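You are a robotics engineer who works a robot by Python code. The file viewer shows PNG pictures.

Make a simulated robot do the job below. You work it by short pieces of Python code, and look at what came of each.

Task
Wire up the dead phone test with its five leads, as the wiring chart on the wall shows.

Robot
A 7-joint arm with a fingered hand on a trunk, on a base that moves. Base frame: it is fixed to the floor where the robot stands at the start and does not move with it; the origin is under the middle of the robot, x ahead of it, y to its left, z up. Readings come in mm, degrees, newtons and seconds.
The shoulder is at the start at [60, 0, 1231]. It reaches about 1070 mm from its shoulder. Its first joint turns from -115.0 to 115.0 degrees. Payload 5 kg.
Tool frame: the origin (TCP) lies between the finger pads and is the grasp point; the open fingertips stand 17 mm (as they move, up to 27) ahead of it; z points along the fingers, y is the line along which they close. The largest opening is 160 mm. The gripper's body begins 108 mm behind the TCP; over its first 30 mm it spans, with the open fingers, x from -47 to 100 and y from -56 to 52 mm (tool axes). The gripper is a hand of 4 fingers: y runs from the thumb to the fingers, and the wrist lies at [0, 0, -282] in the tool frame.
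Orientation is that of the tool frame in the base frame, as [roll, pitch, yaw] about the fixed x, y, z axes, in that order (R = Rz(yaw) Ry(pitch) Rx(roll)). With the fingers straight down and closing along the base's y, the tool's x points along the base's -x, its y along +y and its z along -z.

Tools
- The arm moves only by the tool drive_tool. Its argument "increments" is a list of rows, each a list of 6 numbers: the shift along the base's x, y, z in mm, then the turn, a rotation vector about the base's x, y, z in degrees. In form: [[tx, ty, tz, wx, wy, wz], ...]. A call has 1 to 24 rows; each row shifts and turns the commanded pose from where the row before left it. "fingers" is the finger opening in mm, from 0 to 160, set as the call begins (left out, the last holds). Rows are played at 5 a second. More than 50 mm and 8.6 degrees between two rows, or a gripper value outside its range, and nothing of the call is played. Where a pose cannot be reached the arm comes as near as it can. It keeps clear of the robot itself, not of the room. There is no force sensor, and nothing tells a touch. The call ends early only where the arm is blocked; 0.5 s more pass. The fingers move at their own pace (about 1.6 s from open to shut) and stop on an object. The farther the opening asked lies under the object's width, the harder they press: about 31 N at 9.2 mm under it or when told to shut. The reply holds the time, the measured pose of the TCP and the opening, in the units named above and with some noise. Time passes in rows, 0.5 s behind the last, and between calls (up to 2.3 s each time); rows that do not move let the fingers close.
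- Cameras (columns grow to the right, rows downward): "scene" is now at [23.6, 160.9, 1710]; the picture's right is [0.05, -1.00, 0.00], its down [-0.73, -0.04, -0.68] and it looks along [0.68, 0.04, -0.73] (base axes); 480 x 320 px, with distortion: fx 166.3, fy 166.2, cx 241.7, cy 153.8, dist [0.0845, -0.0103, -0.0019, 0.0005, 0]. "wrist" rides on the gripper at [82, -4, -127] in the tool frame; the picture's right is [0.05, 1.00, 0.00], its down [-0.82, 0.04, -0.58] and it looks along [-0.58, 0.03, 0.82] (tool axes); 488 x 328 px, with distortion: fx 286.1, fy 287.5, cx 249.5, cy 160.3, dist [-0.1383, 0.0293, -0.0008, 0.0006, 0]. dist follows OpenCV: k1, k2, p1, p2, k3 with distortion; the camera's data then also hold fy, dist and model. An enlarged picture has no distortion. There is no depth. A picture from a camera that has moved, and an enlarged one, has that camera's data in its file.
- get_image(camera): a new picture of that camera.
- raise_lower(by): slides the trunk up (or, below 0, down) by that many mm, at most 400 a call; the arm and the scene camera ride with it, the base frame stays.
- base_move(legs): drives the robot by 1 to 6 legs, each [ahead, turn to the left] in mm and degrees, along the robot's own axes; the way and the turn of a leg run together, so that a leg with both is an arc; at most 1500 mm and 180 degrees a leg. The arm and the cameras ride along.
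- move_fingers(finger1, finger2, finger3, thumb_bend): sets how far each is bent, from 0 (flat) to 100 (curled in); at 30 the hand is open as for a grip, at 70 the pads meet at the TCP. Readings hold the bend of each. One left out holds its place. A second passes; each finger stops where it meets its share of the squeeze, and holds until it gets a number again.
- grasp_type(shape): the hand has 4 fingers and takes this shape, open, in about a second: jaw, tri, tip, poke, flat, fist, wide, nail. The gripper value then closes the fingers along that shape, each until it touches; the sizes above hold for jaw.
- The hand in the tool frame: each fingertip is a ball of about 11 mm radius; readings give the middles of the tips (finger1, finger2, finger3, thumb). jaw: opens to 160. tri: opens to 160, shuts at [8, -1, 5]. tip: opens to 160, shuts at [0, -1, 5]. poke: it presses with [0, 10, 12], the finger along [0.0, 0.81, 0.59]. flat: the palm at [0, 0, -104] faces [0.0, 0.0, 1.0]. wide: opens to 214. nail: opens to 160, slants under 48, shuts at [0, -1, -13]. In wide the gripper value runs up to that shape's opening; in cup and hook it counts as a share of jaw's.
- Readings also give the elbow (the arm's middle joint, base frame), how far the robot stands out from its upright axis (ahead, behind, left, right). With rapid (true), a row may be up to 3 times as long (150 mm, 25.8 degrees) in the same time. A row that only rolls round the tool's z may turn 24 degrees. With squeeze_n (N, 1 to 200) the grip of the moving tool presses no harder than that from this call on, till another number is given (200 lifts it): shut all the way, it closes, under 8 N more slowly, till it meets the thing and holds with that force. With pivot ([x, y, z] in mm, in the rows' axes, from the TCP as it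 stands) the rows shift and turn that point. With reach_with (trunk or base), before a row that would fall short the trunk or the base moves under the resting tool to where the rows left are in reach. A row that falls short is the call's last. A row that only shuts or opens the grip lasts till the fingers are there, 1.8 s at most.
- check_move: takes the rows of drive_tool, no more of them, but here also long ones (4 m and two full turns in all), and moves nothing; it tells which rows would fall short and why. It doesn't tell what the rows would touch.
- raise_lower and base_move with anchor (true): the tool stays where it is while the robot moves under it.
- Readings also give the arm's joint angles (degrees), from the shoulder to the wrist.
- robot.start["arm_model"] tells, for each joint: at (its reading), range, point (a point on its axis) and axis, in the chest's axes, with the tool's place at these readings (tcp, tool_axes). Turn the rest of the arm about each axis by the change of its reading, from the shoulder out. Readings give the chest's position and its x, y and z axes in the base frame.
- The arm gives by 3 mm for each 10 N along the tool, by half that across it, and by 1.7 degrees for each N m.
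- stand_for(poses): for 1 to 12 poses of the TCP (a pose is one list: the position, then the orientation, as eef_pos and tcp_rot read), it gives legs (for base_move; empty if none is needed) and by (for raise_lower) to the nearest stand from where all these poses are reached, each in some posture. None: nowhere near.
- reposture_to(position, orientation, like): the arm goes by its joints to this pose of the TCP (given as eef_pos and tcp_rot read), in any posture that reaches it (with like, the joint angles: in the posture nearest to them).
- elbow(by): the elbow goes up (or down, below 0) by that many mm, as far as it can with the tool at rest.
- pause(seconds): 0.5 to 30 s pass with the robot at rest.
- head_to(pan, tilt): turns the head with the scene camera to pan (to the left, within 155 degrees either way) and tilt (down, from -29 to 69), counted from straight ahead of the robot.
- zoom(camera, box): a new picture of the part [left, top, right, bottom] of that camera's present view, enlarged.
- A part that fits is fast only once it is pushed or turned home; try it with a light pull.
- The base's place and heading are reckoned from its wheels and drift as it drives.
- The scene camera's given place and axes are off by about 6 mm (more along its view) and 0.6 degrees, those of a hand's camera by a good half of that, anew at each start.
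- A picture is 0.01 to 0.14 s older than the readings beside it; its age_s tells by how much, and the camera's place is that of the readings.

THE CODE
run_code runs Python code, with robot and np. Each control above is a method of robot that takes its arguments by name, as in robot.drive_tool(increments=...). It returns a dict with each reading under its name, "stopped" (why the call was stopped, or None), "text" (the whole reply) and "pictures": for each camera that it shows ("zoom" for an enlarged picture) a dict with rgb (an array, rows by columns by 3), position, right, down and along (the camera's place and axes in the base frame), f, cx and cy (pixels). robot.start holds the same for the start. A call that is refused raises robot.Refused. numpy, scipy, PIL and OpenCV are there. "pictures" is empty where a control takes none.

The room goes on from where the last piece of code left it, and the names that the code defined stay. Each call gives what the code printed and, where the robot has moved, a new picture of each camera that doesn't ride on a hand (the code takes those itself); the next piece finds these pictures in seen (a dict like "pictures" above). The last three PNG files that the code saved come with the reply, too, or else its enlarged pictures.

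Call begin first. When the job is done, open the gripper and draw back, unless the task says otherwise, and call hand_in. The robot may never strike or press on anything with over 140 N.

Request:
begin()

```text
The code runs in /workdir/runs/start0.
t: 0.0
eef_pos: [390.5, -334.3, 1180.5]
tcp_rot: [-180.0, -0.1, -180.0]
width: 160.3
shape: jaw
bend: [30.0, 30.0, 30.0, 30.0]
fingertips: [[30.5, 90.7, 7.4], [-0.1, 90.1, 6.9], [-29.8, 90.1, 7.5], [0.0, -92.5, 4.1]]
joint angles: [85.3, 13.0, 45.3, 107.6, -31.3, 74.8, -146.9]
elbow: [95.5, -110.8, 1600.8]
trunk travel left (down, up): [-840.0, 150.0]
robot x, y, heading: [-3.8, 1.7, 0.3]
stands out: [458.0, 302.0, 345.0, 443.0]
chest position: [-0.1, -0.6, 1231.2]
chest axes: [[1.0, 0.0, 0.0], [0.0, 1.0, 0.0], [0.0, 0.0, 1.0]]
head pan, tilt: [3.0, 47.0]
at 0 s; pictures: scene
```

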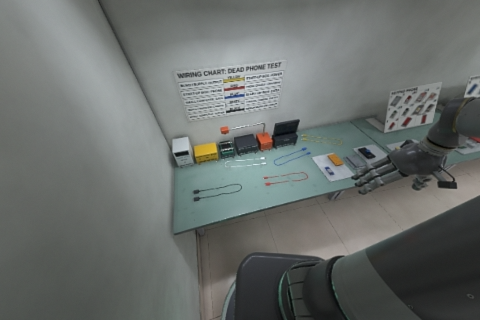

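```python
from PIL import Image
print(robot.start.keys())
print(robot.start['arm_model'])
def sv(p,name):
    Image.fromarray(np.asarray(p['rgb']).astype(np.uint8)).save(name)
r=robot.zoom(camera='scene',box=[165,50,300,130]); sv(r['pictures']['zoom'],'a.png')
print({k:v for k,v in r['pictures']['zoom'].items() if k!='rgb'}, r['pictures']['zoom']['rgb'].shape)
r=robot.zoom(camera='scene',box=[165,105,315,205]); sv(r['pictures']['zoom'],'b.png')
r=robot.zoom(camera='scene',box=[270,105,420,205]); sv(r['pictures']['zoom'],'c.png')
```

```text
dict_keys(['stopped', 'text', 't', 'eef_pos', 'tcp_rot', 'width', 'shape', 'bend', 'fingertips', 'joint angles', 'elbow', 'trunk travel left (down, up)', 'robot x, y, heading', 'stands out', 'chest position', 'chest axes', 'head pan, tilt', 'pictures', 'arm_model'])
{'at': [85.29, 13.04, 45.35, 107.65, -31.3, 74.82, -146.92], 'range': [[-112.0, 112.0], [-18.0, 155.0], [-147.0, 147.0], [2.0, 147.0], [-164.0, 164.0], [-164.0, 164.0], [-172.0, 172.0]], 'point': [[60.0, 0.1, -99.9], [60.0, 0.1, 0.1], [62.1, -26.0, 113.1], [97.4, -111.6, 370.7], [198.3, -193.8, 349.4], [391.7, -334.5, 230.0], [391.7, -334.6, 160.0]], 'axis': [[0.0, 0.0, -1.0], [0.9966, 0.0821, 0.0], [0.0185, -0.2248, 0.9742], [0.6436, 0.7484, 0.1605], [0.7236, -0.5265, -0.4464], [0.7258, 0.4718, -0.5005], [-0.0001, -0.0006, -1.0]], 'slides': [False, False, False, False, False, False, False], 'tcp': [391.7, -334.7, -51.7], 'tool_axes': [[-1.0, 0.0006, 0.0001], [0.0006, 1.0, -0.0006], [-0.0001, -0.0006, -1.0]]}
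{'position': array([  23.6,  160.9, 1710. ]), 'right': array([ 0.0523, -0.9986,  0.    ]), 'down': array([-0.73  , -0.0382, -0.6824]), 'along': array([ 0.6815,  0.0357, -0.731 ]), 'f': 600.4, 'cx': 272.0, 'cy': 383.6, 'age_s': 0.093} (320, 480, 3)
at 0 s; pictures: a.png, b.png, c.png
```

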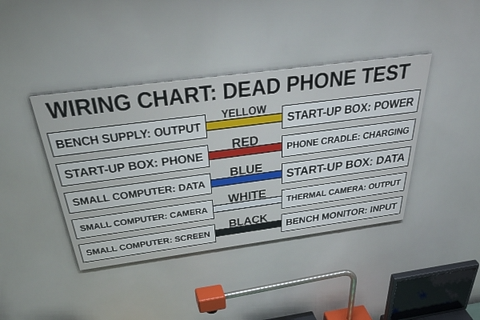

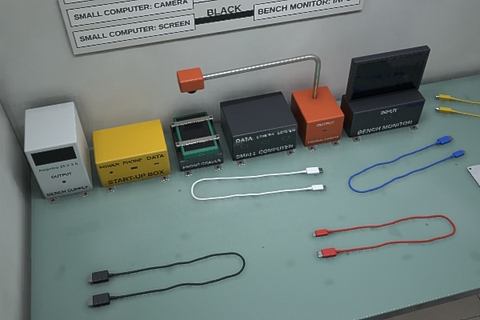

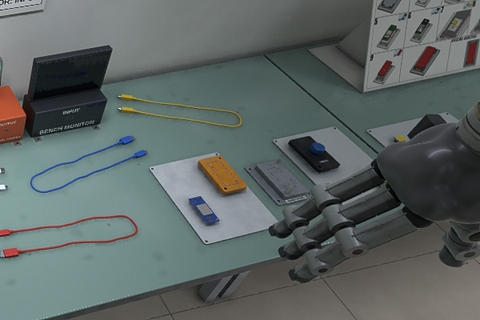

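```python
def Z(box,name,cam='scene'):
    r=robot.zoom(camera=cam,box=box); p=r['pictures']['zoom']; sv(p,name); return p
z1=Z([168,130,228,170],'a.png')
z2=Z([215,122,275,162],'b.png')
z3=Z([255,115,315,155],'c.png')
print(robot.start['text'])
```

```text
t: 0.0
eef_pos: [390.5, -334.3, 1180.5]
tcp_rot: [-180.0, -0.1, -180.0]
width: 160.3
shape: jaw
bend: [30.0, 30.0, 30.0, 30.0]
fingertips: [[30.5, 90.7, 7.4], [-0.1, 90.1, 6.9], [-29.8, 90.1, 7.5], [0.0, -92.5, 4.1]]
joint angles: [85.3, 13.0, 45.3, 107.6, -31.3, 74.8, -146.9]
elbow: [95.5, -110.8, 1600.8]
trunk travel left (down, up): [-840.0, 150.0]
robot x, y, heading: [-3.8, 1.7, 0.3]
stands out: [458.0, 302.0, 345.0, 443.0]
chest position: [-0.1, -0.6, 1231.2]
chest axes: [[1.0, 0.0, 0.0], [0.0, 1.0, 0.0], [0.0, 0.0, 1.0]]
head pan, tilt: [3.0, 47.0]
at 0 s; pictures: a.png, b.png, c.png
```

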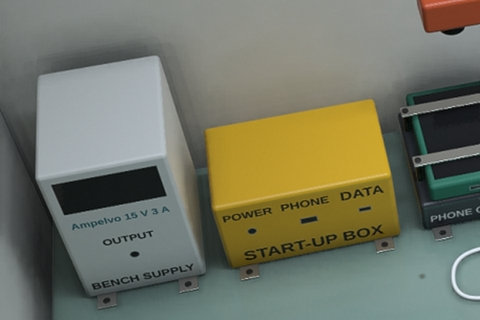

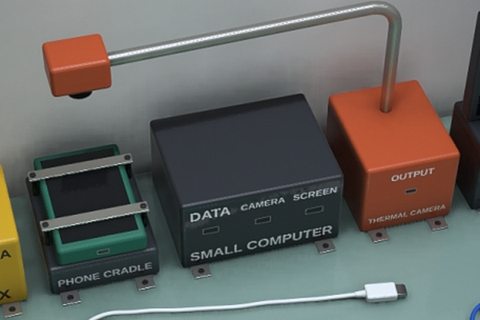

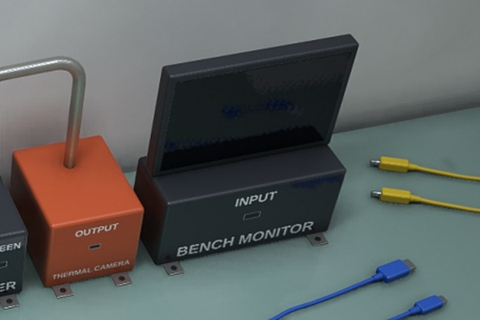

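```python
import cv2
from scipy.spatial.transform import Rotation as Rot
np.set_printoptions(precision=2,suppress=True,linewidth=160)
s0=robot.start['pictures']['scene']
print({k:v for k,v in s0.items() if k!='rgb'})
def camR(p): return np.array([p['right'],p['down'],p['along']],float).T
def Kd(p):
    K=np.array([[p['f'],0,p['cx']],[0,p.get('fy',p['f']),p['cy']],[0,0,1.]])
    d=np.array(p.get('dist',[0,0,0,0,0]),float)
    return K,d
def ray(p,uv):
    K,d=Kd(p)
    n=cv2.undistortPointsIter(np.array([[uv]],float),K,d,None,None,(3,100,1e-9))[0,0]
    v=camR(p)@np.array([n[0],n[1],1.]); return np.array(p['position'],float),v/np.linalg.norm(v)
def onz(p,uv,z):
    o,v=ray(p,uv); return o+v*(z-o[2])/v[2]
def onplane(p,uv,P,n):
    o,v=ray(p,uv); n=np.array(n,float); return o+v*((np.array(P)-o)@n)/(v@n)
def proj(p,X):
    K,d=Kd(p); X=np.atleast_2d(np.array(X,float))
    c=(X-np.array(p['position']))@camR(p)
    return cv2.projectPoints(c,np.zeros(3),np.zeros(3),K,d)[0][:,0].squeeze()
def tri(obs):
    A=np.zeros((3,3));b=np.zeros(3);rs=[]
    for p,uv in obs:
        o,v=ray(p,uv);M=np.eye(3)-np.outer(v,v);A+=M;b+=M@o;rs.append((o,M))
    X=np.linalg.solve(A,b)
    return X,[round(float(np.linalg.norm(M@(X-o))),2) for o,M in rs]
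for z in (750,800,900):
    print(z,[onz(s0,uv,z) for uv in [(174,234),(330,192),(175,165),(350,121)]])
print(onz(s0,(200,300),0),onz(s0,(197,235),0))
r=robot.get_image(camera='wrist'); w=r['pictures']['wrist']; sv(w,'a.png'); print({k:v for k,v in w.items() if k!='rgb'})
Image.fromarray(s0['rgb']).resize((1440,960),Image.LANCZOS).save('b.png')
```

```text
{'position': array([  23.6,  160.9, 1710. ]), 'right': array([ 0.05, -1.  ,  0.  ]), 'down': array([-0.73, -0.04, -0.68]), 'along': array([ 0.68,  0.04, -0.73]), 'f': 166.3, 'cx': 241.7, 'cy': 153.8, 'fy': 166.2, 'dist': array([ 0.08, -0.01, -0.  ,  0.  ,  0.  ]), 'model': 'radial', 'age_s': 0.093}
750 [array([313.59, 538.14, 750.  ]), array([ 614.71, -370.76,  750.  ]), array([780.1 , 690.85, 750.  ]), array([1384.73, -772.17,  750.  ])]
800 [array([298.49, 518.49, 800.  ]), array([ 583.93, -343.07,  800.  ]), array([740.7 , 663.25, 800.  ]), array([1313.84, -723.58,  800.  ])]
900 [array([268.28, 479.2 , 900.  ]), array([ 522.35, -287.68,  900.  ]), array([661.89, 608.05, 900.  ]), array([1172.05, -626.38,  900.  ])]
[101.25 478.4    0.  ] [538.48 613.9    0.  ]
{'position': array([ 309.5, -339.6, 1306.7]), 'right': array([-0.05,  1.  , -0.  ]), 'down': array([0.81, 0.04, 0.58]), 'along': array([ 0.58,  0.03, -0.82]), 'f': 286.1, 'cx': 249.5, 'cy': 160.3, 'fy': 287.5, 'dist': array([-0.14,  0.03, -0.  ,  0.  ,  0.  ]), 'model': 'radial', 'age_s': 0.107}
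at 0 s; pictures: a.png, b.png
```

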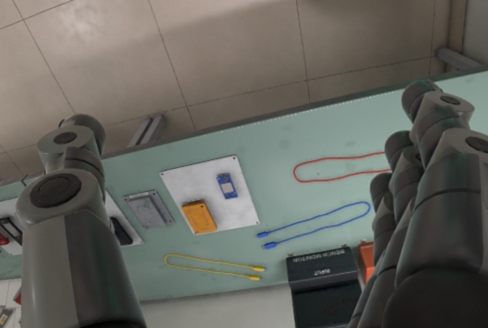

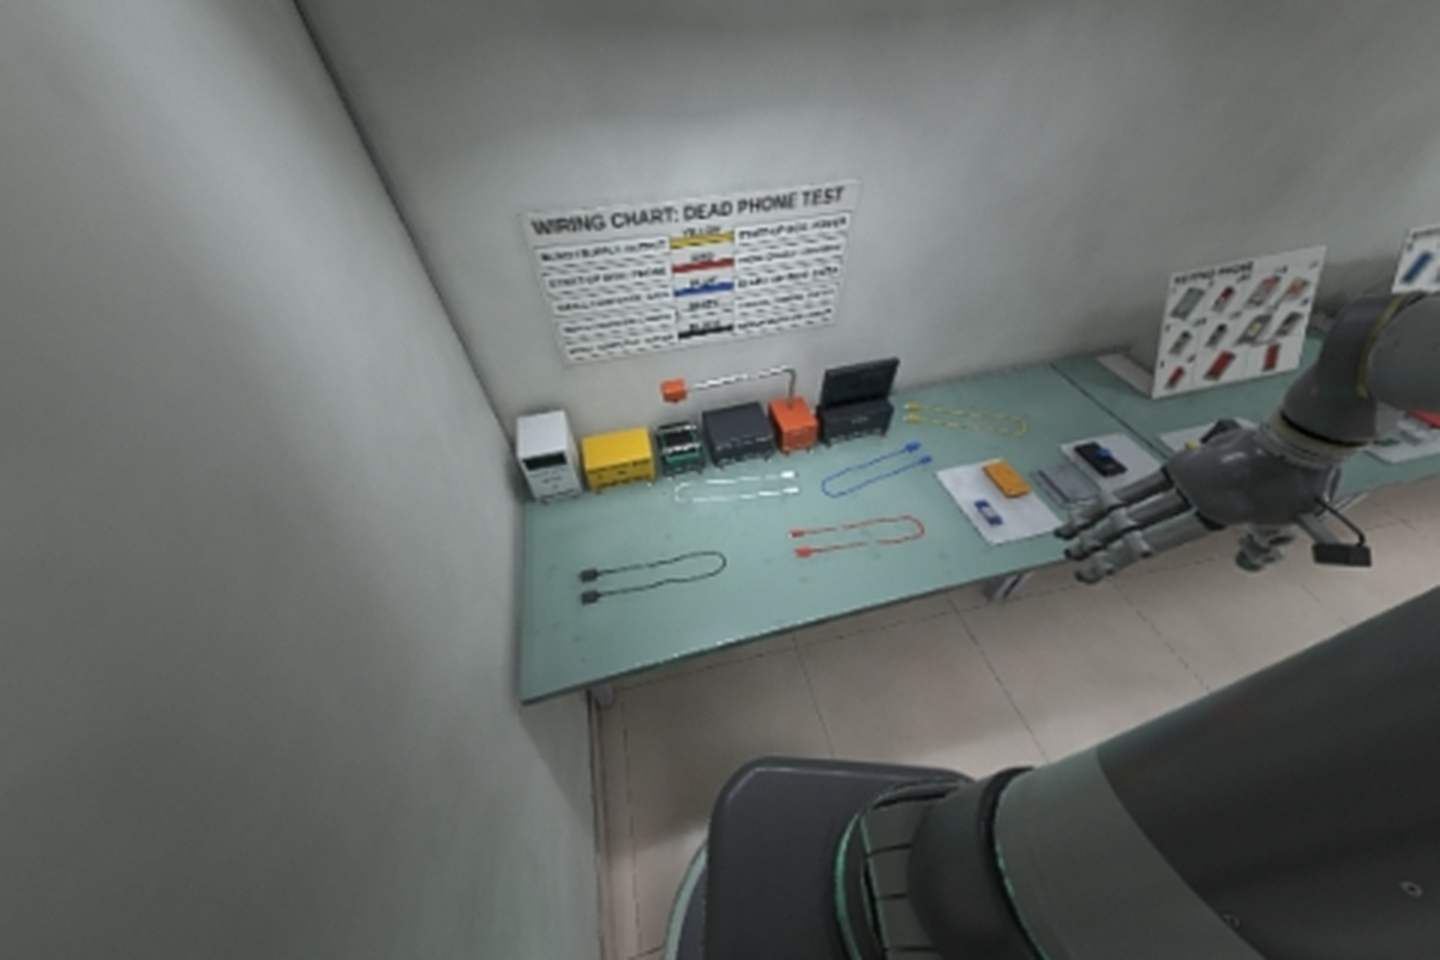

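```python
for a,b in [((992,543),(236,155)),((936,469),(260,224)),((923,527),(294,172)),((1026,425),(165,260))]:
    print(tri([(s0,(a[0]/3-.33,a[1]/3-.33)),(w,b)]))
```

```text
(array([ 639.08, -350.66,  831.77]), [4.27, 4.27])
(array([ 843.85, -288.08,  828.  ]), [4.51, 4.51])
(array([ 679.53, -225.98,  823.83]), [2.19, 2.19])
(array([1022.51, -550.56,  817.48]), [1.78, 1.78])
at 0 s; pictures: none, as the robot has not moved
```

```python
def S3(a,z=825): return onz(s0,(a[0]/3-.33,a[1]/3-.33),z)
for n,a in dict(fl=(522,701),fr=(1060,558),bl=(524,497),br=(1050,363),supL=(533,503),supR=(582,496),monL=(826,443),monR=(892,433),blk1=(588,575),blk2=(590,597),red1=(796,533),red2=(803,552),wh1=(790,475),wh2=(792,490),bl1=(913,447),bl2=(925,461),y1=(912,407),y2=(912,419)).items():
    print(n,S3(a))
```

```text
fl [293.87 511.33 825.  ]
fr [ 621.48 -474.9   825.  ]
bl [717.9  652.87 825.  ]
br [1283.11 -698.35  825.  ]
supL [701.92 627.65 825.  ]
supR [727.1  525.09 825.  ]
monL [928.12 -42.6  825.  ]
monR [ 972.43 -211.46  825.  ]
blk1 [527.88 462.34 825.  ]
blk2 [481.07 446.78 825.  ]
red1 [650.04  44.1  825.  ]
red2 [603.22  31.84 825.  ]
wh1 [815.72  50.91 825.  ]
wh2 [769.6   47.95 825.  ]
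bl1 [ 924.27 -253.69  825.  ]
bl2 [ 877.72 -272.39  825.  ]
y1 [1076.12 -280.54  825.  ]
y2 [1028.03 -271.33  825.  ]
at 0 s; pictures: none, as the robot has not moved
```

```python
ims=[]
for pan,tilt in [(0,69),(90,69),(155,60),(-90,60)]:
    r=robot.head_to(pan=pan,tilt=tilt)
    p=robot.get_image(camera='scene')['pictures']['scene']; ims.append(p['rgb']); print(pan,tilt,p['position'],r['stands out'])
    globals()['look%d'%len(ims)]=p
Image.fromarray(np.vstack([np.hstack(ims[:2]),np.hstack(ims[2:])])).resize((1440,960),Image.LANCZOS).save('a.png')
r=robot.head_to(pan=10,tilt=47); print(r['text'])
```

```text
0 69 [  -2.   156.5 1682.7] [458.0, 302.0, 345.0, 443.0]
90 69 [ -60.   214.4 1682.7] [458.0, 302.0, 345.0, 443.0]
155 60 [-122.9  186.2 1692.6] [458.0, 302.0, 345.0, 443.0]
-90 60 [ -60.    86.8 1692.6] [458.0, 302.0, 345.0, 443.0]
t: 11.1
eef_pos: [390.5, -334.3, 1180.4]
tcp_rot: [-180.0, -0.1, -180.0]
width: 160.3
shape: jaw
bend: [30.0, 30.0, 30.0, 30.0]
fingertips: [[30.5, 90.7, 7.4], [-0.1, 90.1, 6.9], [-29.8, 90.1, 7.5], [0.0, -92.5, 4.1]]
joint angles: [85.3, 13.0, 45.3, 107.6, -31.3, 74.8, -146.9]
elbow: [95.5, -110.8, 1600.8]
trunk travel left (down, up): [-840.0, 150.0]
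robot x, y, heading: [-3.8, 1.7, 0.3]
stands out: [458.0, 302.0, 345.0, 443.0]
chest position: [-0.1, -0.7, 1231.2]
chest axes: [[1.0, 0.0, 0.0], [0.0, 1.0, 0.0001], [0.0, -0.0001, 1.0]]
head pan, tilt: [9.9, 47.1]
at 11 s; pictures: scene, a.png
```

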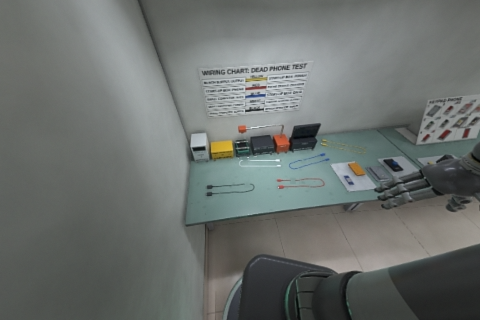

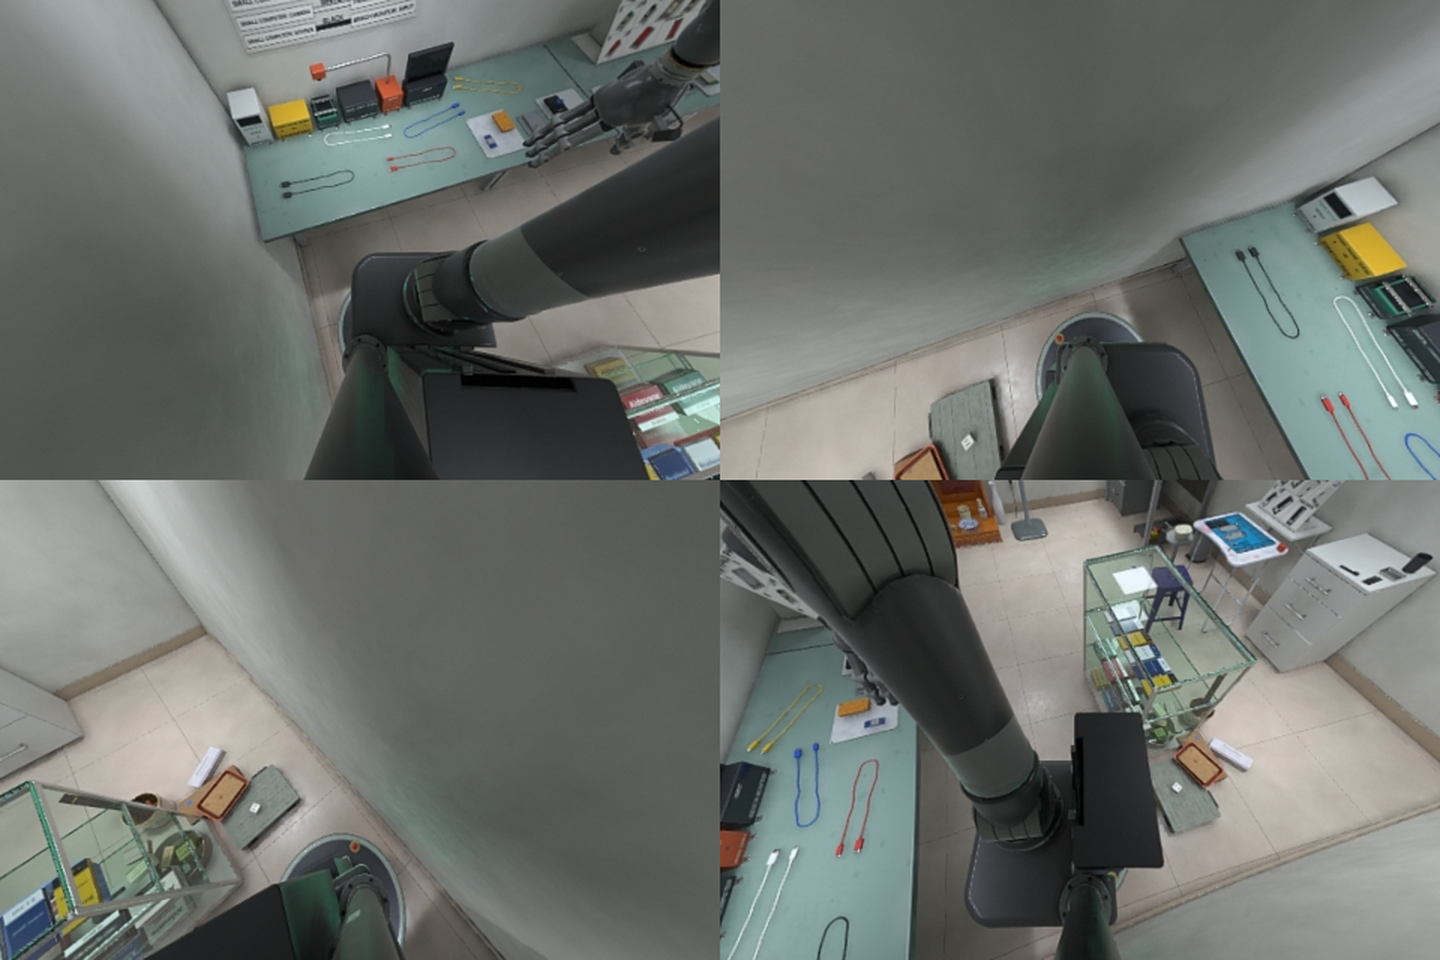

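```python
r=robot.base_move(legs=[[100,0],[0,18.1]]); print(r['text'])
r=robot.head_to(pan=-5,tilt=47)
```

```text
t: 13.4
eef_pos: [580.2, -196.3, 1179.4]
tcp_rot: [-180.0, 0.0, -161.9]
width: 160.3
shape: jaw
bend: [30.0, 30.0, 30.0, 30.0]
fingertips: [[30.0, 89.8, 6.5], [0.4, 89.4, 6.0], [-30.5, 89.9, 5.8], [0.0, -92.5, 4.1]]
joint angles: [85.2, 13.0, 45.3, 107.7, -31.3, 74.8, -146.9]
elbow: [230.5, -76.0, 1601.2]
trunk travel left (down, up): [-840.0, 150.0]
robot x, y, heading: [102.4, 0.1, 18.3]
stands out: [458.0, 302.0, 345.0, 443.0]
chest position: [105.0, -0.8, 1230.6]
chest axes: [[0.9505, 0.3108, 0.0], [-0.3108, 0.9505, 0.0001], [0.0, -0.0001, 1.0]]
head pan, tilt: [10.0, 47.1]
at 15 s; pictures: scene
```

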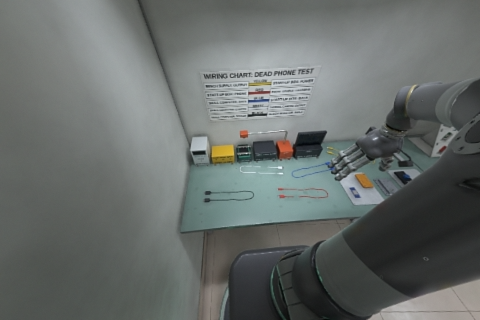

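```python
from PIL import ImageDraw
A0=18.4
RB=Rot.from_euler('z',A0,degrees=True).as_matrix()   # bench->base
last=robot.pause(seconds=0.5)
def upd(r):
    global last
    last=r
    if r.get('stopped'): print('STOPPED:',r['stopped'])
    return r
def pose(r=None):
    r=r or last
    return RB.T@np.array(r['eef_pos'],float), RB.T@Rot.from_euler('xyz',r['tcp_rot'],degrees=True).as_matrix()
def ori(psi,th,roll=0):
    ps,t=np.radians([psi,th]); d=np.array([np.cos(ps),np.sin(ps),0]); zz=np.array([0,0,1.])
    z=np.sin(t)*d-np.cos(t)*zz; x=-np.cos(t)*d-np.sin(t)*zz
    R=np.array([x,np.cross(z,x),z]).T
    return Rot.from_rotvec(d*np.radians(roll)).as_matrix()@R
def conv(p,flip):
    q=dict(p)
    for k in ('position','right','down','along'): q[k]=RB.T@np.array(p[k],float)
    q['rgb']=np.asarray(p['rgb'])
    if flip:
        H,W=q['rgb'].shape[:2]
        q['rgb']=np.ascontiguousarray(q['rgb'][::-1,::-1]); q['right']=-q['right']; q['down']=-q['down']
        q['cx']=W-1-p['cx']; q['cy']=H-1-p['cy']
        if 'dist' in p:
            d=np.array(p['dist'],float); d[2:4]*=-1; q['dist']=d
    return q
def img(cam='wrist'):
    r=robot.get_image(camera=cam); q=conv(r['pictures'][cam],cam=='wrist'); q['cam']=cam
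    if 'eef_pos' in r: upd(r)
    q['pose']=pose(); return q
def zoom(cam,c,w):
    W,H=(488,328) if cam=='wrist' else (480,320)
    h=w*H/W; x,y=c
    if cam=='wrist': x,y=W-1-x,H-1-y
    x=min(max(x,w/2),W-w/2); y=min(max(y,h/2),H-h/2)
    r=robot.zoom(camera=cam,box=[int(round(v)) for v in (x-w/2,y-h/2,x+w/2,y+h/2)])
    q=conv(r['pictures']['zoom'],cam=='wrist'); q['cam']=cam
    if 'eef_pos' in r: upd(r)
    q['pose']=pose(); return q
def rows_to(P,R,P0,R0,step=40,astep=7):
    dp=np.array(P,float)-P0; dr=Rot.from_matrix(R@R0.T).as_rotvec(degrees=True)
    n=max(1,int(np.ceil(max(np.linalg.norm(dp)/step,np.linalg.norm(dr)/astep)-1e-6)))
    return [list(map(float,np.r_[RB@dp/n,RB@dr/n]))]*n
def play(rows,**k):
    for i in range(0,len(rows),24):
        r=upd(robot.drive_tool(increments=rows[i:i+24],**k))
        if r.get('stopped'): print(r['text']); break
    return r
def go(P=None,R=None,step=40,astep=7,**k):
    P0,R0=pose()
    if P is None: P=P0
    if R is None: R=R0
    r=play(rows_to(P,R,P0,R0,step,astep),**k)
    P1,R1=pose(); e=np.array(P)-P1; ea=np.degrees(Rot.from_matrix(R@R1.T).magnitude())
    if np.linalg.norm(e)>2 or ea>1: print('go err',e,round(ea,2)); 
    return r
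def st():
    P,R=pose(); print('P',P,'z',R[:,2],'y',R[:,1],'w',last['width'],'q',last['joint angles'],'elb',RB.T@np.array(last['elbow']),'chest',RB.T@np.array(last['chest position']))
def grip(w,**k): return upd(robot.drive_tool(increments=[[0]*6],fingers=w,**k))
def show(ps,name,s=1,cols=2):
    if isinstance(ps,dict): ps=[ps]
    ims=[Image.fromarray(p['rgb'] if isinstance(p,dict) else p) for p in ps]
    ims=[i.resize((int(i.width*s),int(i.height*s)),Image.LANCZOS) for i in ims]
    cols=min(cols,len(ims)); W=max(i.width for i in ims);H=max(i.height for i in ims)
    o=Image.new('RGB',(W*cols,H*((len(ims)+cols-1)//cols)))
    for k,i in enumerate(ims): o.paste(i,((k%cols)*W,(k//cols)*H))
    o.save(name)
st()
r=upd(robot.grasp_type(shape='nail')); print(r['text'])
ws=[]
for wd in (60,48,35,25,15,0):
    grip(wd); upd(robot.pause(seconds=0.5)); print(wd,last['width'],last['fingertips'],last['bend']); ws.append(img())
show(ws,'a.png',1,3)
st()
```

```text
P [ 488.39 -369.66 1179.4 ] z [-0. -0. -1.] y [ 0.01  1.   -0.  ] w 160.3 q [85.2, 13.0, 45.3, 107.7, -31.3, 74.8, -146.9] elb [ 194.73 -144.87 1601.2 ] chest [  99.41  -33.81 1230.6 ]
t: 15.9
eef_pos: [580.1, -196.6, 1179.4]
tcp_rot: [-180.0, 0.0, -162.0]
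width: 160.3
shape: nail
bend: [3.0, 30.0, 3.0, 27.0]
fingertips: [[29.8, 123.3, -13.5], [0.4, 89.4, 6.0], [-30.2, 122.6, -13.2], [-0.3, -92.3, 3.9]]
joint angles: [85.2, 13.0, 45.3, 107.7, -31.3, 74.8, -146.9]
elbow: [230.5, -76.0, 1601.2]
trunk travel left (down, up): [-840.0, 150.0]
robot x, y, heading: [102.4, 0.1, 18.3]
stands out: [458.0, 302.0, 345.0, 443.0]
chest position: [105.0, -0.7, 1230.6]
chest axes: [[0.9507, 0.31, 0.0], [-0.31, 0.9507, 0.0001], [0.0001, 0.0, 1.0]]
head pan, tilt: [-4.9, 47.1]
60 59.6 [[30.5, 125.0, -15.1], [-0.5, 40.7, -2.9], [-30.3, 125.4, -14.7], [-0.5, -42.0, -4.8]] [2.0, 57.0, 2.0, 43.0]
48 48.8 [[30.0, 122.6, -13.1], [0.3, 33.7, -11.8], [-30.9, 122.1, -12.6], [0.2, -37.3, -13.9]] [2.0, 62.0, 2.0, 45.0]
35 35.2 [[29.7, 121.4, -13.1], [0.3, 27.6, -12.5], [-29.9, 121.5, -13.7], [0.1, -30.1, -13.9]] [2.0, 66.0, 2.0, 51.0]
25 24.1 [[30.4, 124.6, -14.4], [0.4, 22.7, -11.5], [-29.8, 125.1, -15.0], [0.2, -24.8, -14.6]] [1.0, 69.0, 2.0, 54.0]
15 15.8 [[29.6, 122.3, -11.2], [0.1, 17.5, -11.4], [-29.7, 122.4, -12.0], [-0.6, -21.8, -14.0]] [3.0, 72.0, 3.0, 57.0]
0 0.0 [[29.8, 108.2, -2.1], [0.3, 5.8, -12.9], [-29.6, 107.5, -2.2], [0.9, -10.5, -14.2]] [16.0, 76.0, 16.0, 86.0]
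P [ 488.39 -369.66 1179.4 ] z [-0. -0. -1.] y [ 0.01  1.   -0.  ] w 0.0 q [85.2, 13.0, 45.3, 107.7, -31.3, 74.8, -146.9] elb [ 194.73 -144.87 1601.2 ] chest [  99.41  -33.81 1230.6 ]
at 27 s; pictures: scene, a.png
```

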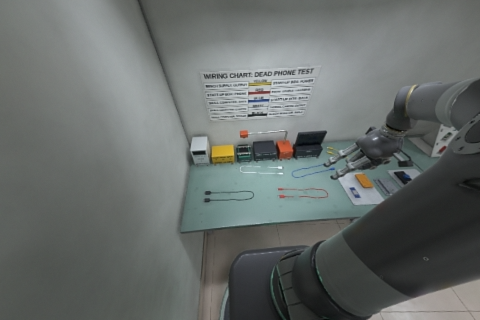

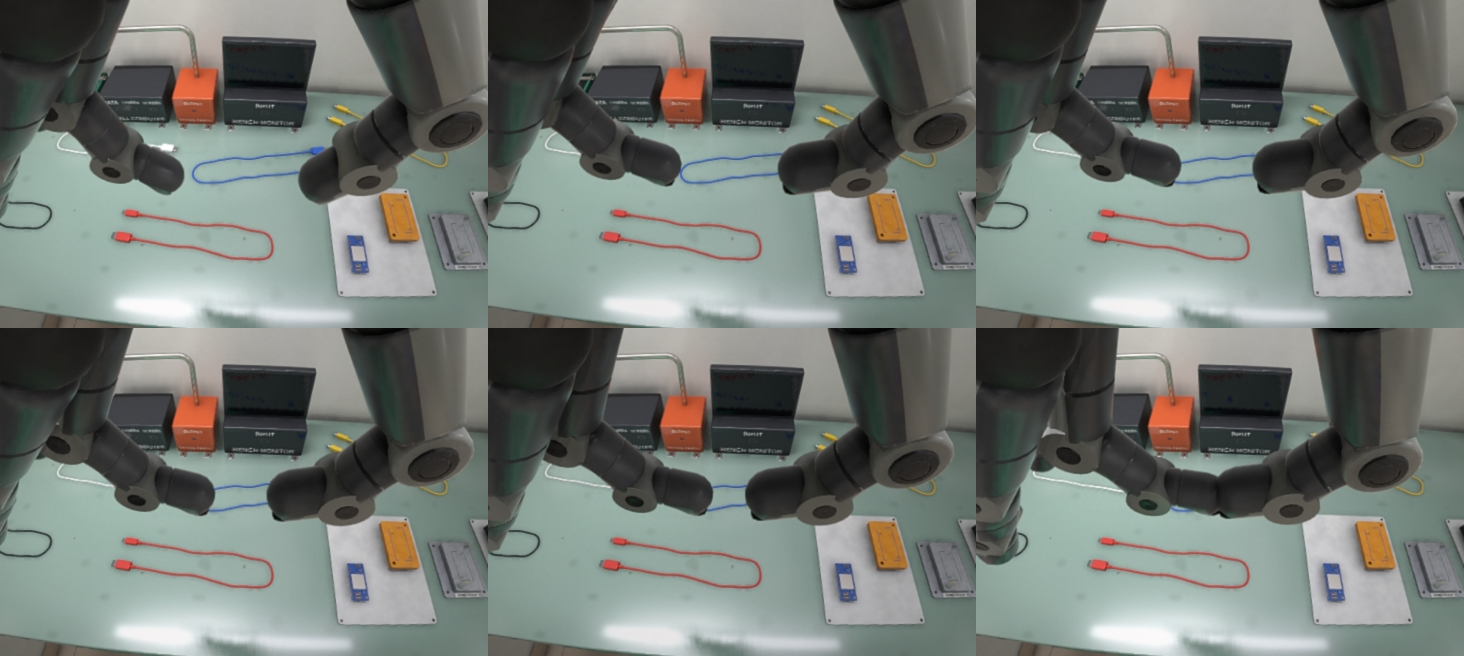

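```python
go([560,0,1150],ori(0,0)); st()
def fr(t=''): print(t,last['shape'],last['width'],last['fingertips'],last['bend'])
ws=[];ss=[]
def snap(t):
    fr(t); ws.append(img()); s=img('scene'); ss.append(zoom('scene',proj(s,pose()[0]+[0,10,50]),110))
grip(15); upd(robot.pause(seconds=0.5)); snap('nail15')
upd(robot.move_fingers(finger1=0,finger3=0)); snap('0')
upd(robot.move_fingers(finger1=100,finger3=100)); upd(robot.pause(seconds=1.5)); snap('100')
upd(robot.move_fingers(finger2=66,thumb_bend=55)); snap('f2 66')
upd(robot.move_fingers(finger2=72,thumb_bend=72)); snap('f2 72')
upd(robot.grasp_type(shape='tip')); grip(15); upd(robot.pause(seconds=0.5)); snap('tip15')
show(ws,'a.png',1,3); show(ss,'b.png',1,3)
```

```text
go err [ 0.37 -0.69 -2.1 ] 0.24
P [ 559.63    0.69 1152.1 ] z [-0. -0. -1.] y [ 0.  1. -0.] w 0.0 q [60.0, 5.2, 67.8, 121.3, -24.2, 67.0, -97.7] elb [ 214.66  -57.07 1614.2 ] chest [  99.13  -33.4  1230.7 ]
nail15 nail 15.1 [[29.6, 125.4, -15.0], [0.5, 17.3, -11.8], [-29.3, 125.0, -15.1], [0.0, -20.3, -14.7]] [2.0, 71.0, 1.0, 57.0]
0 fingers 134.7 [[29.5, 126.5, -15.2], [0.5, 17.3, -11.8], [-30.2, 127.2, -16.9], [0.0, -20.3, -14.7]] [0.0, 71.0, 0.0, 57.0]
100 fingers 19.1 [[30.3, -10.2, -1.5], [0.5, 17.3, -11.8], [-29.9, -9.4, -2.3], [-0.4, -20.3, -13.9]] [78.0, 71.0, 78.0, 54.0]
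f2 66 fingers 30.0 [[29.6, -24.1, -24.1], [0.2, 9.9, -0.7], [-29.8, -23.4, -23.8], [-0.3, -43.0, 3.1]] [88.0, 72.0, 88.0, 55.0]
f2 72 fingers 42.6 [[30.0, -25.6, -44.9], [0.2, 9.0, 5.1], [-30.3, -25.4, -45.2], [0.0, -10.5, 0.6]] [97.0, 71.0, 97.0, 38.0]
tip15 tip 14.0 [[30.7, 122.7, -11.6], [0.4, 17.9, 5.4], [-29.7, 122.1, -12.4], [0.2, -19.8, 4.4]] [3.0, 66.0, 3.0, 67.0]
at 43 s; pictures: scene, a.png, b.png
```

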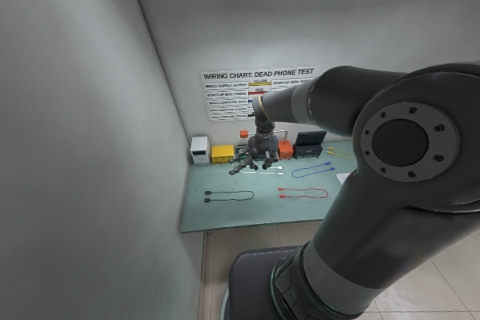

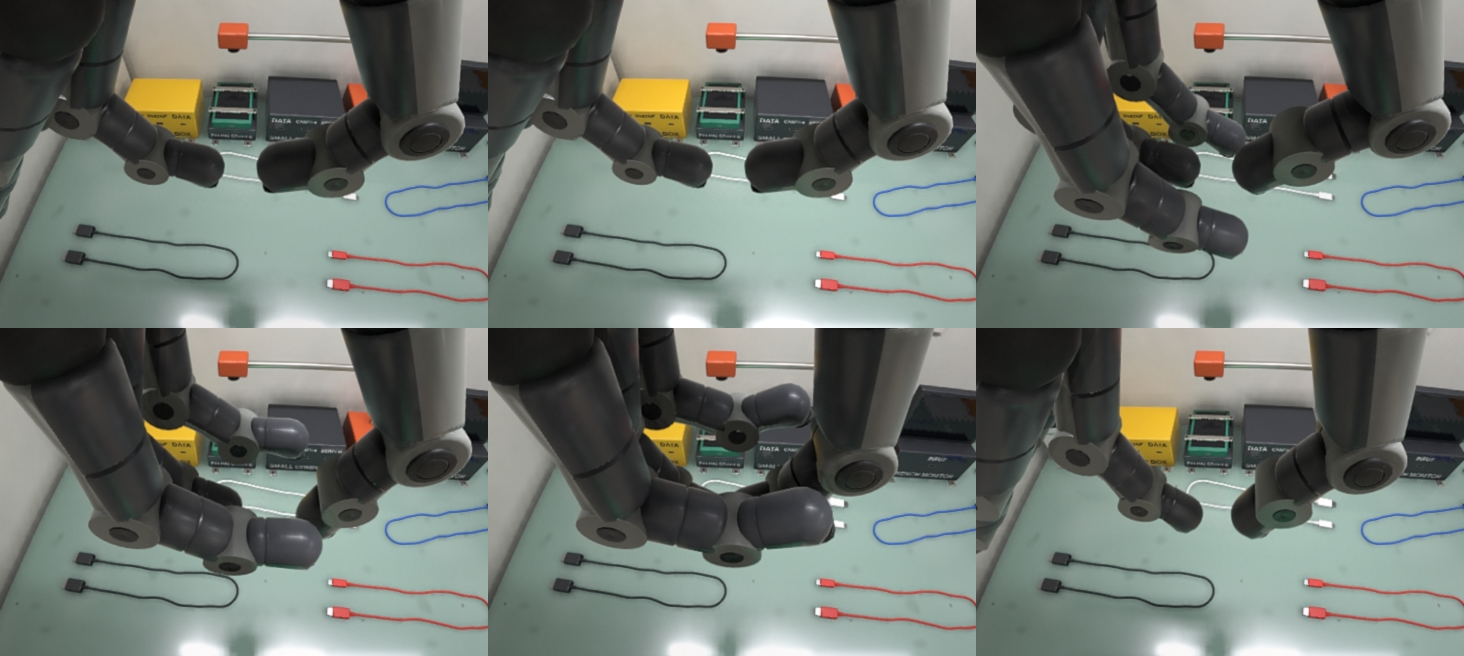

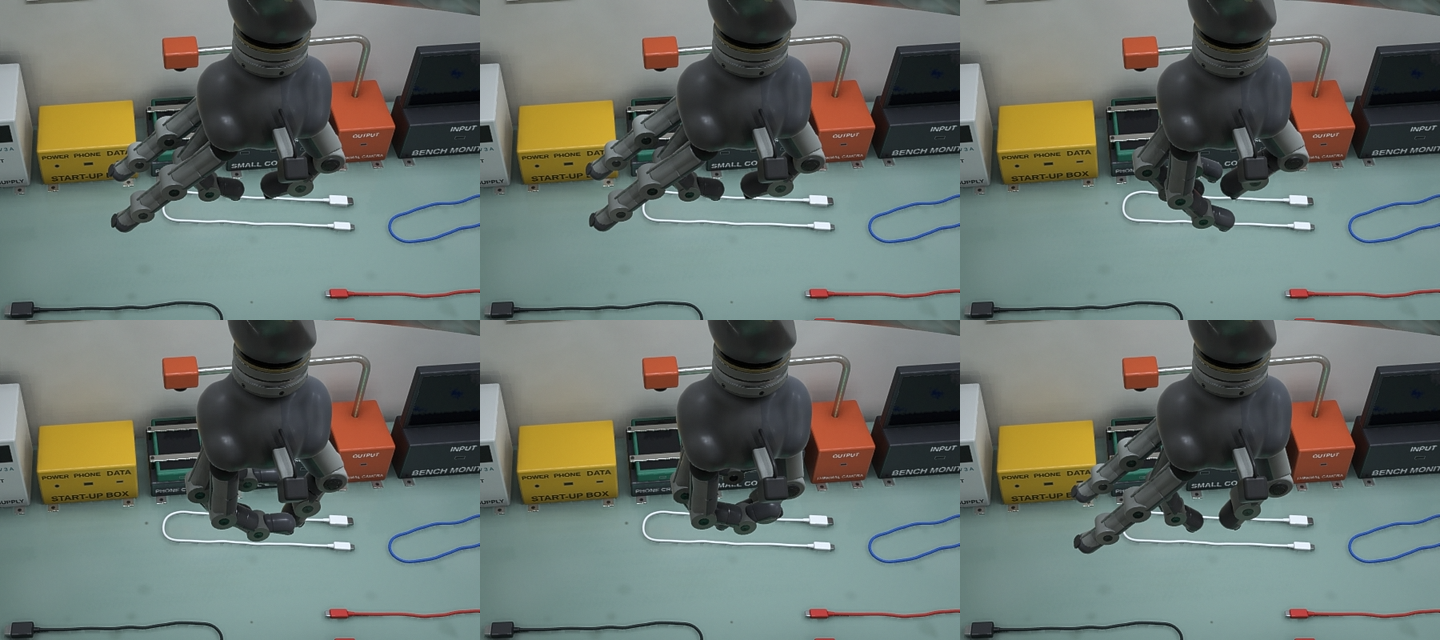

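```python
a=zoom('wrist',(245,190),170)
upd(robot.grasp_type(shape='nail')); grip(15); upd(robot.pause(seconds=0.5)); b=zoom('wrist',(245,170),170)
s=img('scene'); c=zoom('scene',proj(s,pose()[0]+[0,0,20]),50)
upd(robot.grasp_type(shape='tri')); grip(15); upd(robot.pause(seconds=0.5)); fr(); d=img()
show([a,b,c,d],'a.png',1.5)
upd(robot.grasp_type(shape='tip'))
for wd in (100,60,40,30,20,10,0):
    grip(wd); upd(robot.pause(seconds=0.5)); fr(wd)
grip(120)
```

```text
tri 15.0 [[30.1, 17.5, 5.6], [-0.5, 18.3, 6.2], [-30.1, 123.0, -13.7], [0.0, -21.3, 4.4]] [66.0, 67.0, 2.0, 66.0]
100 tip 99.5 [[29.9, 122.1, -13.1], [-0.2, 60.4, 6.1], [-30.2, 124.2, -15.0], [-0.2, -61.5, 4.1]] [2.0, 45.0, 2.0, 45.0]
60 tip 59.3 [[29.9, 124.2, -14.9], [0.0, 40.6, 5.5], [-30.9, 123.8, -12.6], [-0.1, -42.7, 4.3]] [1.0, 55.0, 2.0, 55.0]
40 tip 39.7 [[30.4, 125.2, -15.4], [0.3, 29.8, 5.9], [-29.9, 124.8, -14.5], [0.1, -32.1, 4.1]] [1.0, 60.0, 1.0, 60.0]
30 tip 28.6 [[30.1, 125.0, -14.3], [0.0, 25.3, 5.5], [-29.8, 125.1, -15.7], [0.0, -28.0, 5.3]] [1.0, 63.0, 1.0, 63.0]
20 tip 19.7 [[29.8, 125.7, -15.6], [-0.1, 20.2, 6.0], [-29.8, 125.1, -15.7], [-0.4, -23.3, 4.0]] [1.0, 65.0, 0.0, 65.0]
10 tip 10.0 [[30.3, 125.1, -14.9], [0.3, 15.3, 6.7], [-29.8, 122.6, -11.8], [0.1, -16.6, 4.0]] [2.0, 68.0, 3.0, 67.0]
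0 tip 0.0 [[29.6, 111.3, -4.3], [0.2, 7.2, 5.8], [-30.2, 108.8, -2.7], [0.3, -8.8, 2.2]] [13.0, 71.0, 15.0, 71.0]
at 67 s; pictures: scene, a.png
```

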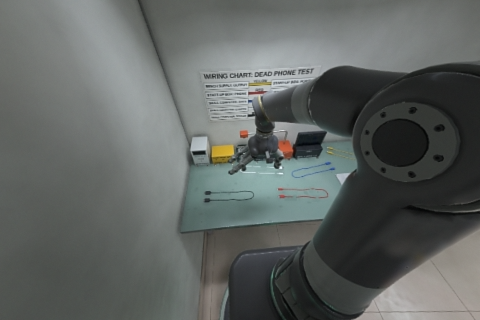

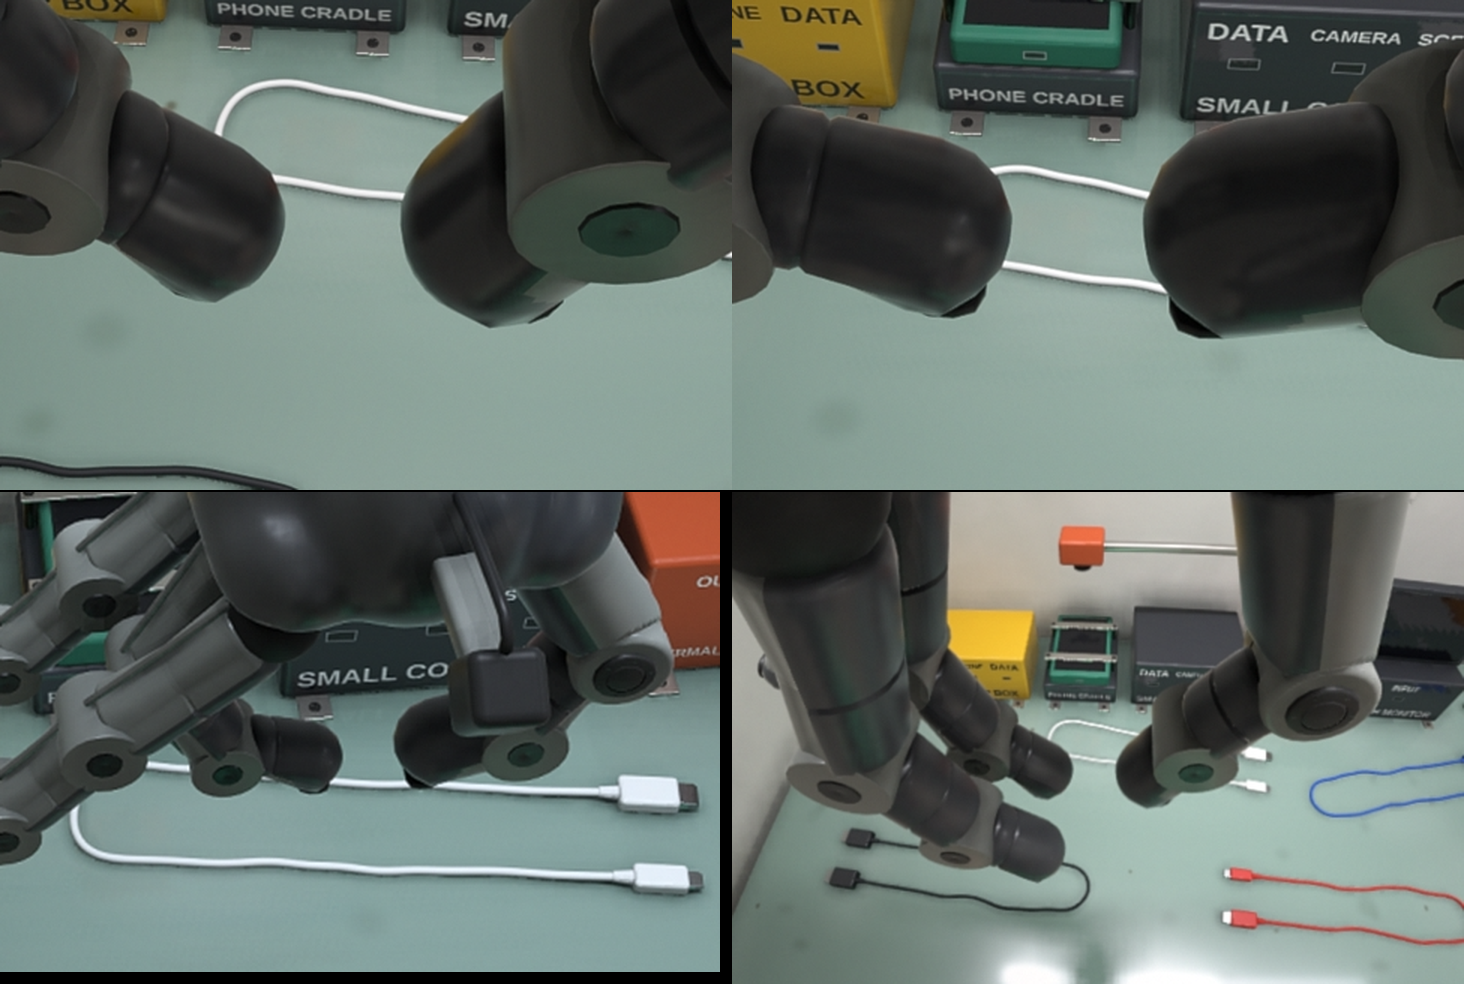

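```python
st()
go([680,0,1000],ori(0,30)); st(); upd(robot.pause(seconds=1)); st()
V={}
V['a']=img(); show(V['a'],'a.png',2)
for d in ([0,1,0],[0,1,0],[0,-1,0],[0,-1,0],[0,0,1],[0,0,-1],[1,0,0],[-1,0,0]):
    play([list(RB@np.array(d,float))+[0,0,0]]); print(d,pose()[0],end=' '); upd(robot.pause(seconds=0.5)); print(pose()[0])
```

```text
P [ 559.88   -1.08 1151.7 ] z [-0.  0. -1.] y [-0.  1.  0.] w 117.7 q [60.3, 5.0, 67.8, 121.4, -23.6, 66.8, -98.3] elb [ 212.41  -57.17 1615.7 ] chest [  99.44  -33.71 1230.7 ]
go err [-0.68  1.96  0.6 ] 0.2
P [680.68  -1.96 999.4 ] z [ 0.5  -0.   -0.87] y [ 0.  1. -0.] w 117.8 q [22.2, 23.6, 29.9, 133.2, -113.3, 15.6, 14.9] elb [ 337.91  -86.06 1571.4 ] chest [  99.32  -33.78 1230.6 ]
P [681.28  -1.73 999.3 ] z [ 0.5  -0.   -0.87] y [ 0.  1. -0.] w 117.8 q [22.3, 23.7, 30.1, 133.1, -113.4, 15.7, 14.9] elb [ 337.4   -86.95 1572.6 ] chest [  99.44  -33.71 1230.5 ]
[0, 1, 0] [681.22   0.29 998.6 ] [681.22   0.29 998.6 ]
[0, 1, 0] [681.03   1.93 998.9 ] [681.     1.84 998.9 ]
[0, -1, 0] [682.04   0.23 998.6 ] [682.01   0.13 998.5 ]
[0, -1, 0] [679.86   0.32 999.5 ] [679.76   0.35 999.4 ]
[0, 0, 1] [681.5   -0.12 999.4 ] [681.53  -0.03 999.4 ]
[0, 0, -1] [681.15   0.42 997.7 ] [681.03   0.35 997.8 ]
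[1, 0, 0] [682.55   0.16 998.7 ] [682.58   0.26 998.7 ]
[-1, 0, 0] [680.08   0.98 999.4 ] [680.02   0.79 999.3 ]
at 78 s; pictures: scene, a.png
```

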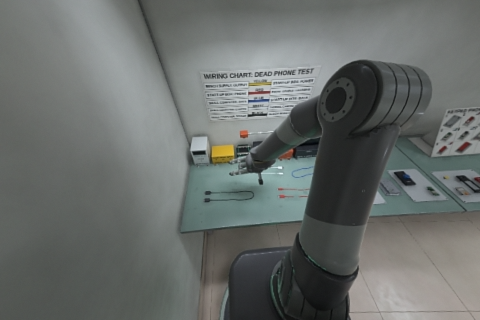

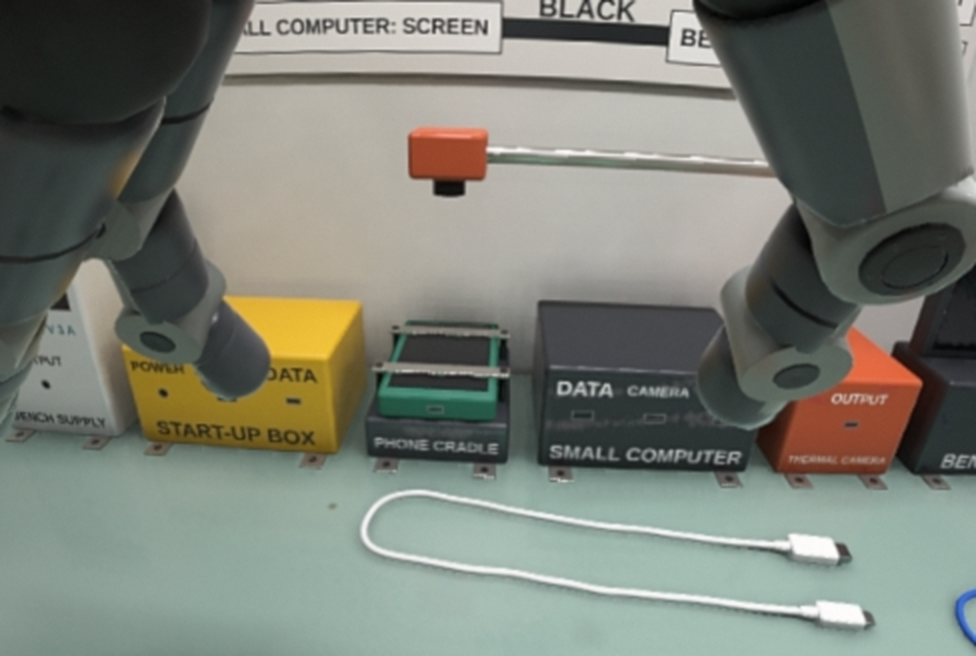

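```python
p=V['a']
for n,uv in dict(supR=(122,435),sbL=(146,442),sbR=(336,452),crL=(368,457),crR=(507,461),pcL=(540,465),pcR=(746,470),thL=(778,471),thR=(888,474)).items():
    print(n,onz(p,(uv[0]/2-.25,uv[1]/2-.25),825))
grip(160)
for v in (180,60,-80,-220,-360):
    go([740,v,930],ori(0,30)); V[v]=img(); st()
show([V[v] for v in (180,60)],'a.png',2,1)
show([V[v] for v in (-80,-220)],'b.png',2,1)
show([V[v] for v in (-360,)],'c.png',2,1)
```

```text
supR [872.19 268.22 825.  ]
sbL [866.12 244.56 825.  ]
sbR [870.12 101.4  825.  ]
crL [866.58  77.72 825.  ]
crR [869.9  -18.95 825.  ]
pcL [866.92 -41.71 825.  ]
pcR [ 867.84 -188.23  825.  ]
thL [ 867.26 -212.03  825.  ]
thR [ 864.82 -297.56  825.  ]
go err [-1.1   0.03  2.3 ] 0.17
P [741.1  179.97 927.7 ] z [ 0.5  -0.   -0.87] y [ 0.  1. -0.] w 160.0 q [-0.5, 44.3, 30.9, 113.3, -107.7, 35.2, 10.6] elb [ 452.91  -12.82 1484.1 ] chest [  99.35  -33.68 1230.6 ]
P [739.59  59.49 931.  ] z [ 0.5   0.   -0.87] y [-0.01  1.   -0.  ] w 160.0 q [12.8, 39.8, 28.4, 121.1, -119.7, 25.1, 17.3] elb [ 431.82  -76.83 1504.9 ] chest [  99.51  -33.52 1230.5 ]
P [740.43 -81.17 930.1 ] z [ 0.5   0.   -0.87] y [-0.  1.  0.] w 160.0 q [30.7, 39.3, 28.0, 122.3, -131.8, 15.5, 18.5] elb [ 399.27 -160.43 1506.7 ] chest [  99.57  -33.65 1230.5 ]
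go err [-0.9  -1.46 -1.4 ] 0.28
P [ 740.9  -218.54  931.4 ] z [ 0.5   0.   -0.87] y [-0.  1.  0.] w 160.0 q [42.1, 40.6, 23.1, 115.7, -132.8, 1.6, 13.7] elb [ 372.77 -211.58 1500.8 ] chest [  99.47  -33.62 1230.5 ]
P [ 741.2  -359.23  931.2 ] z [ 0.5  -0.   -0.86] y [ 0.  1. -0.] w 160.0 q [48.5, 45.5, 15.9, 102.5, -137.9, -13.7, 17.2] elb [ 366.41 -257.   1478.4 ] chest [  99.35  -33.68 1230.7 ]
at 85 s; pictures: scene, a.png, b.png, c.png
```

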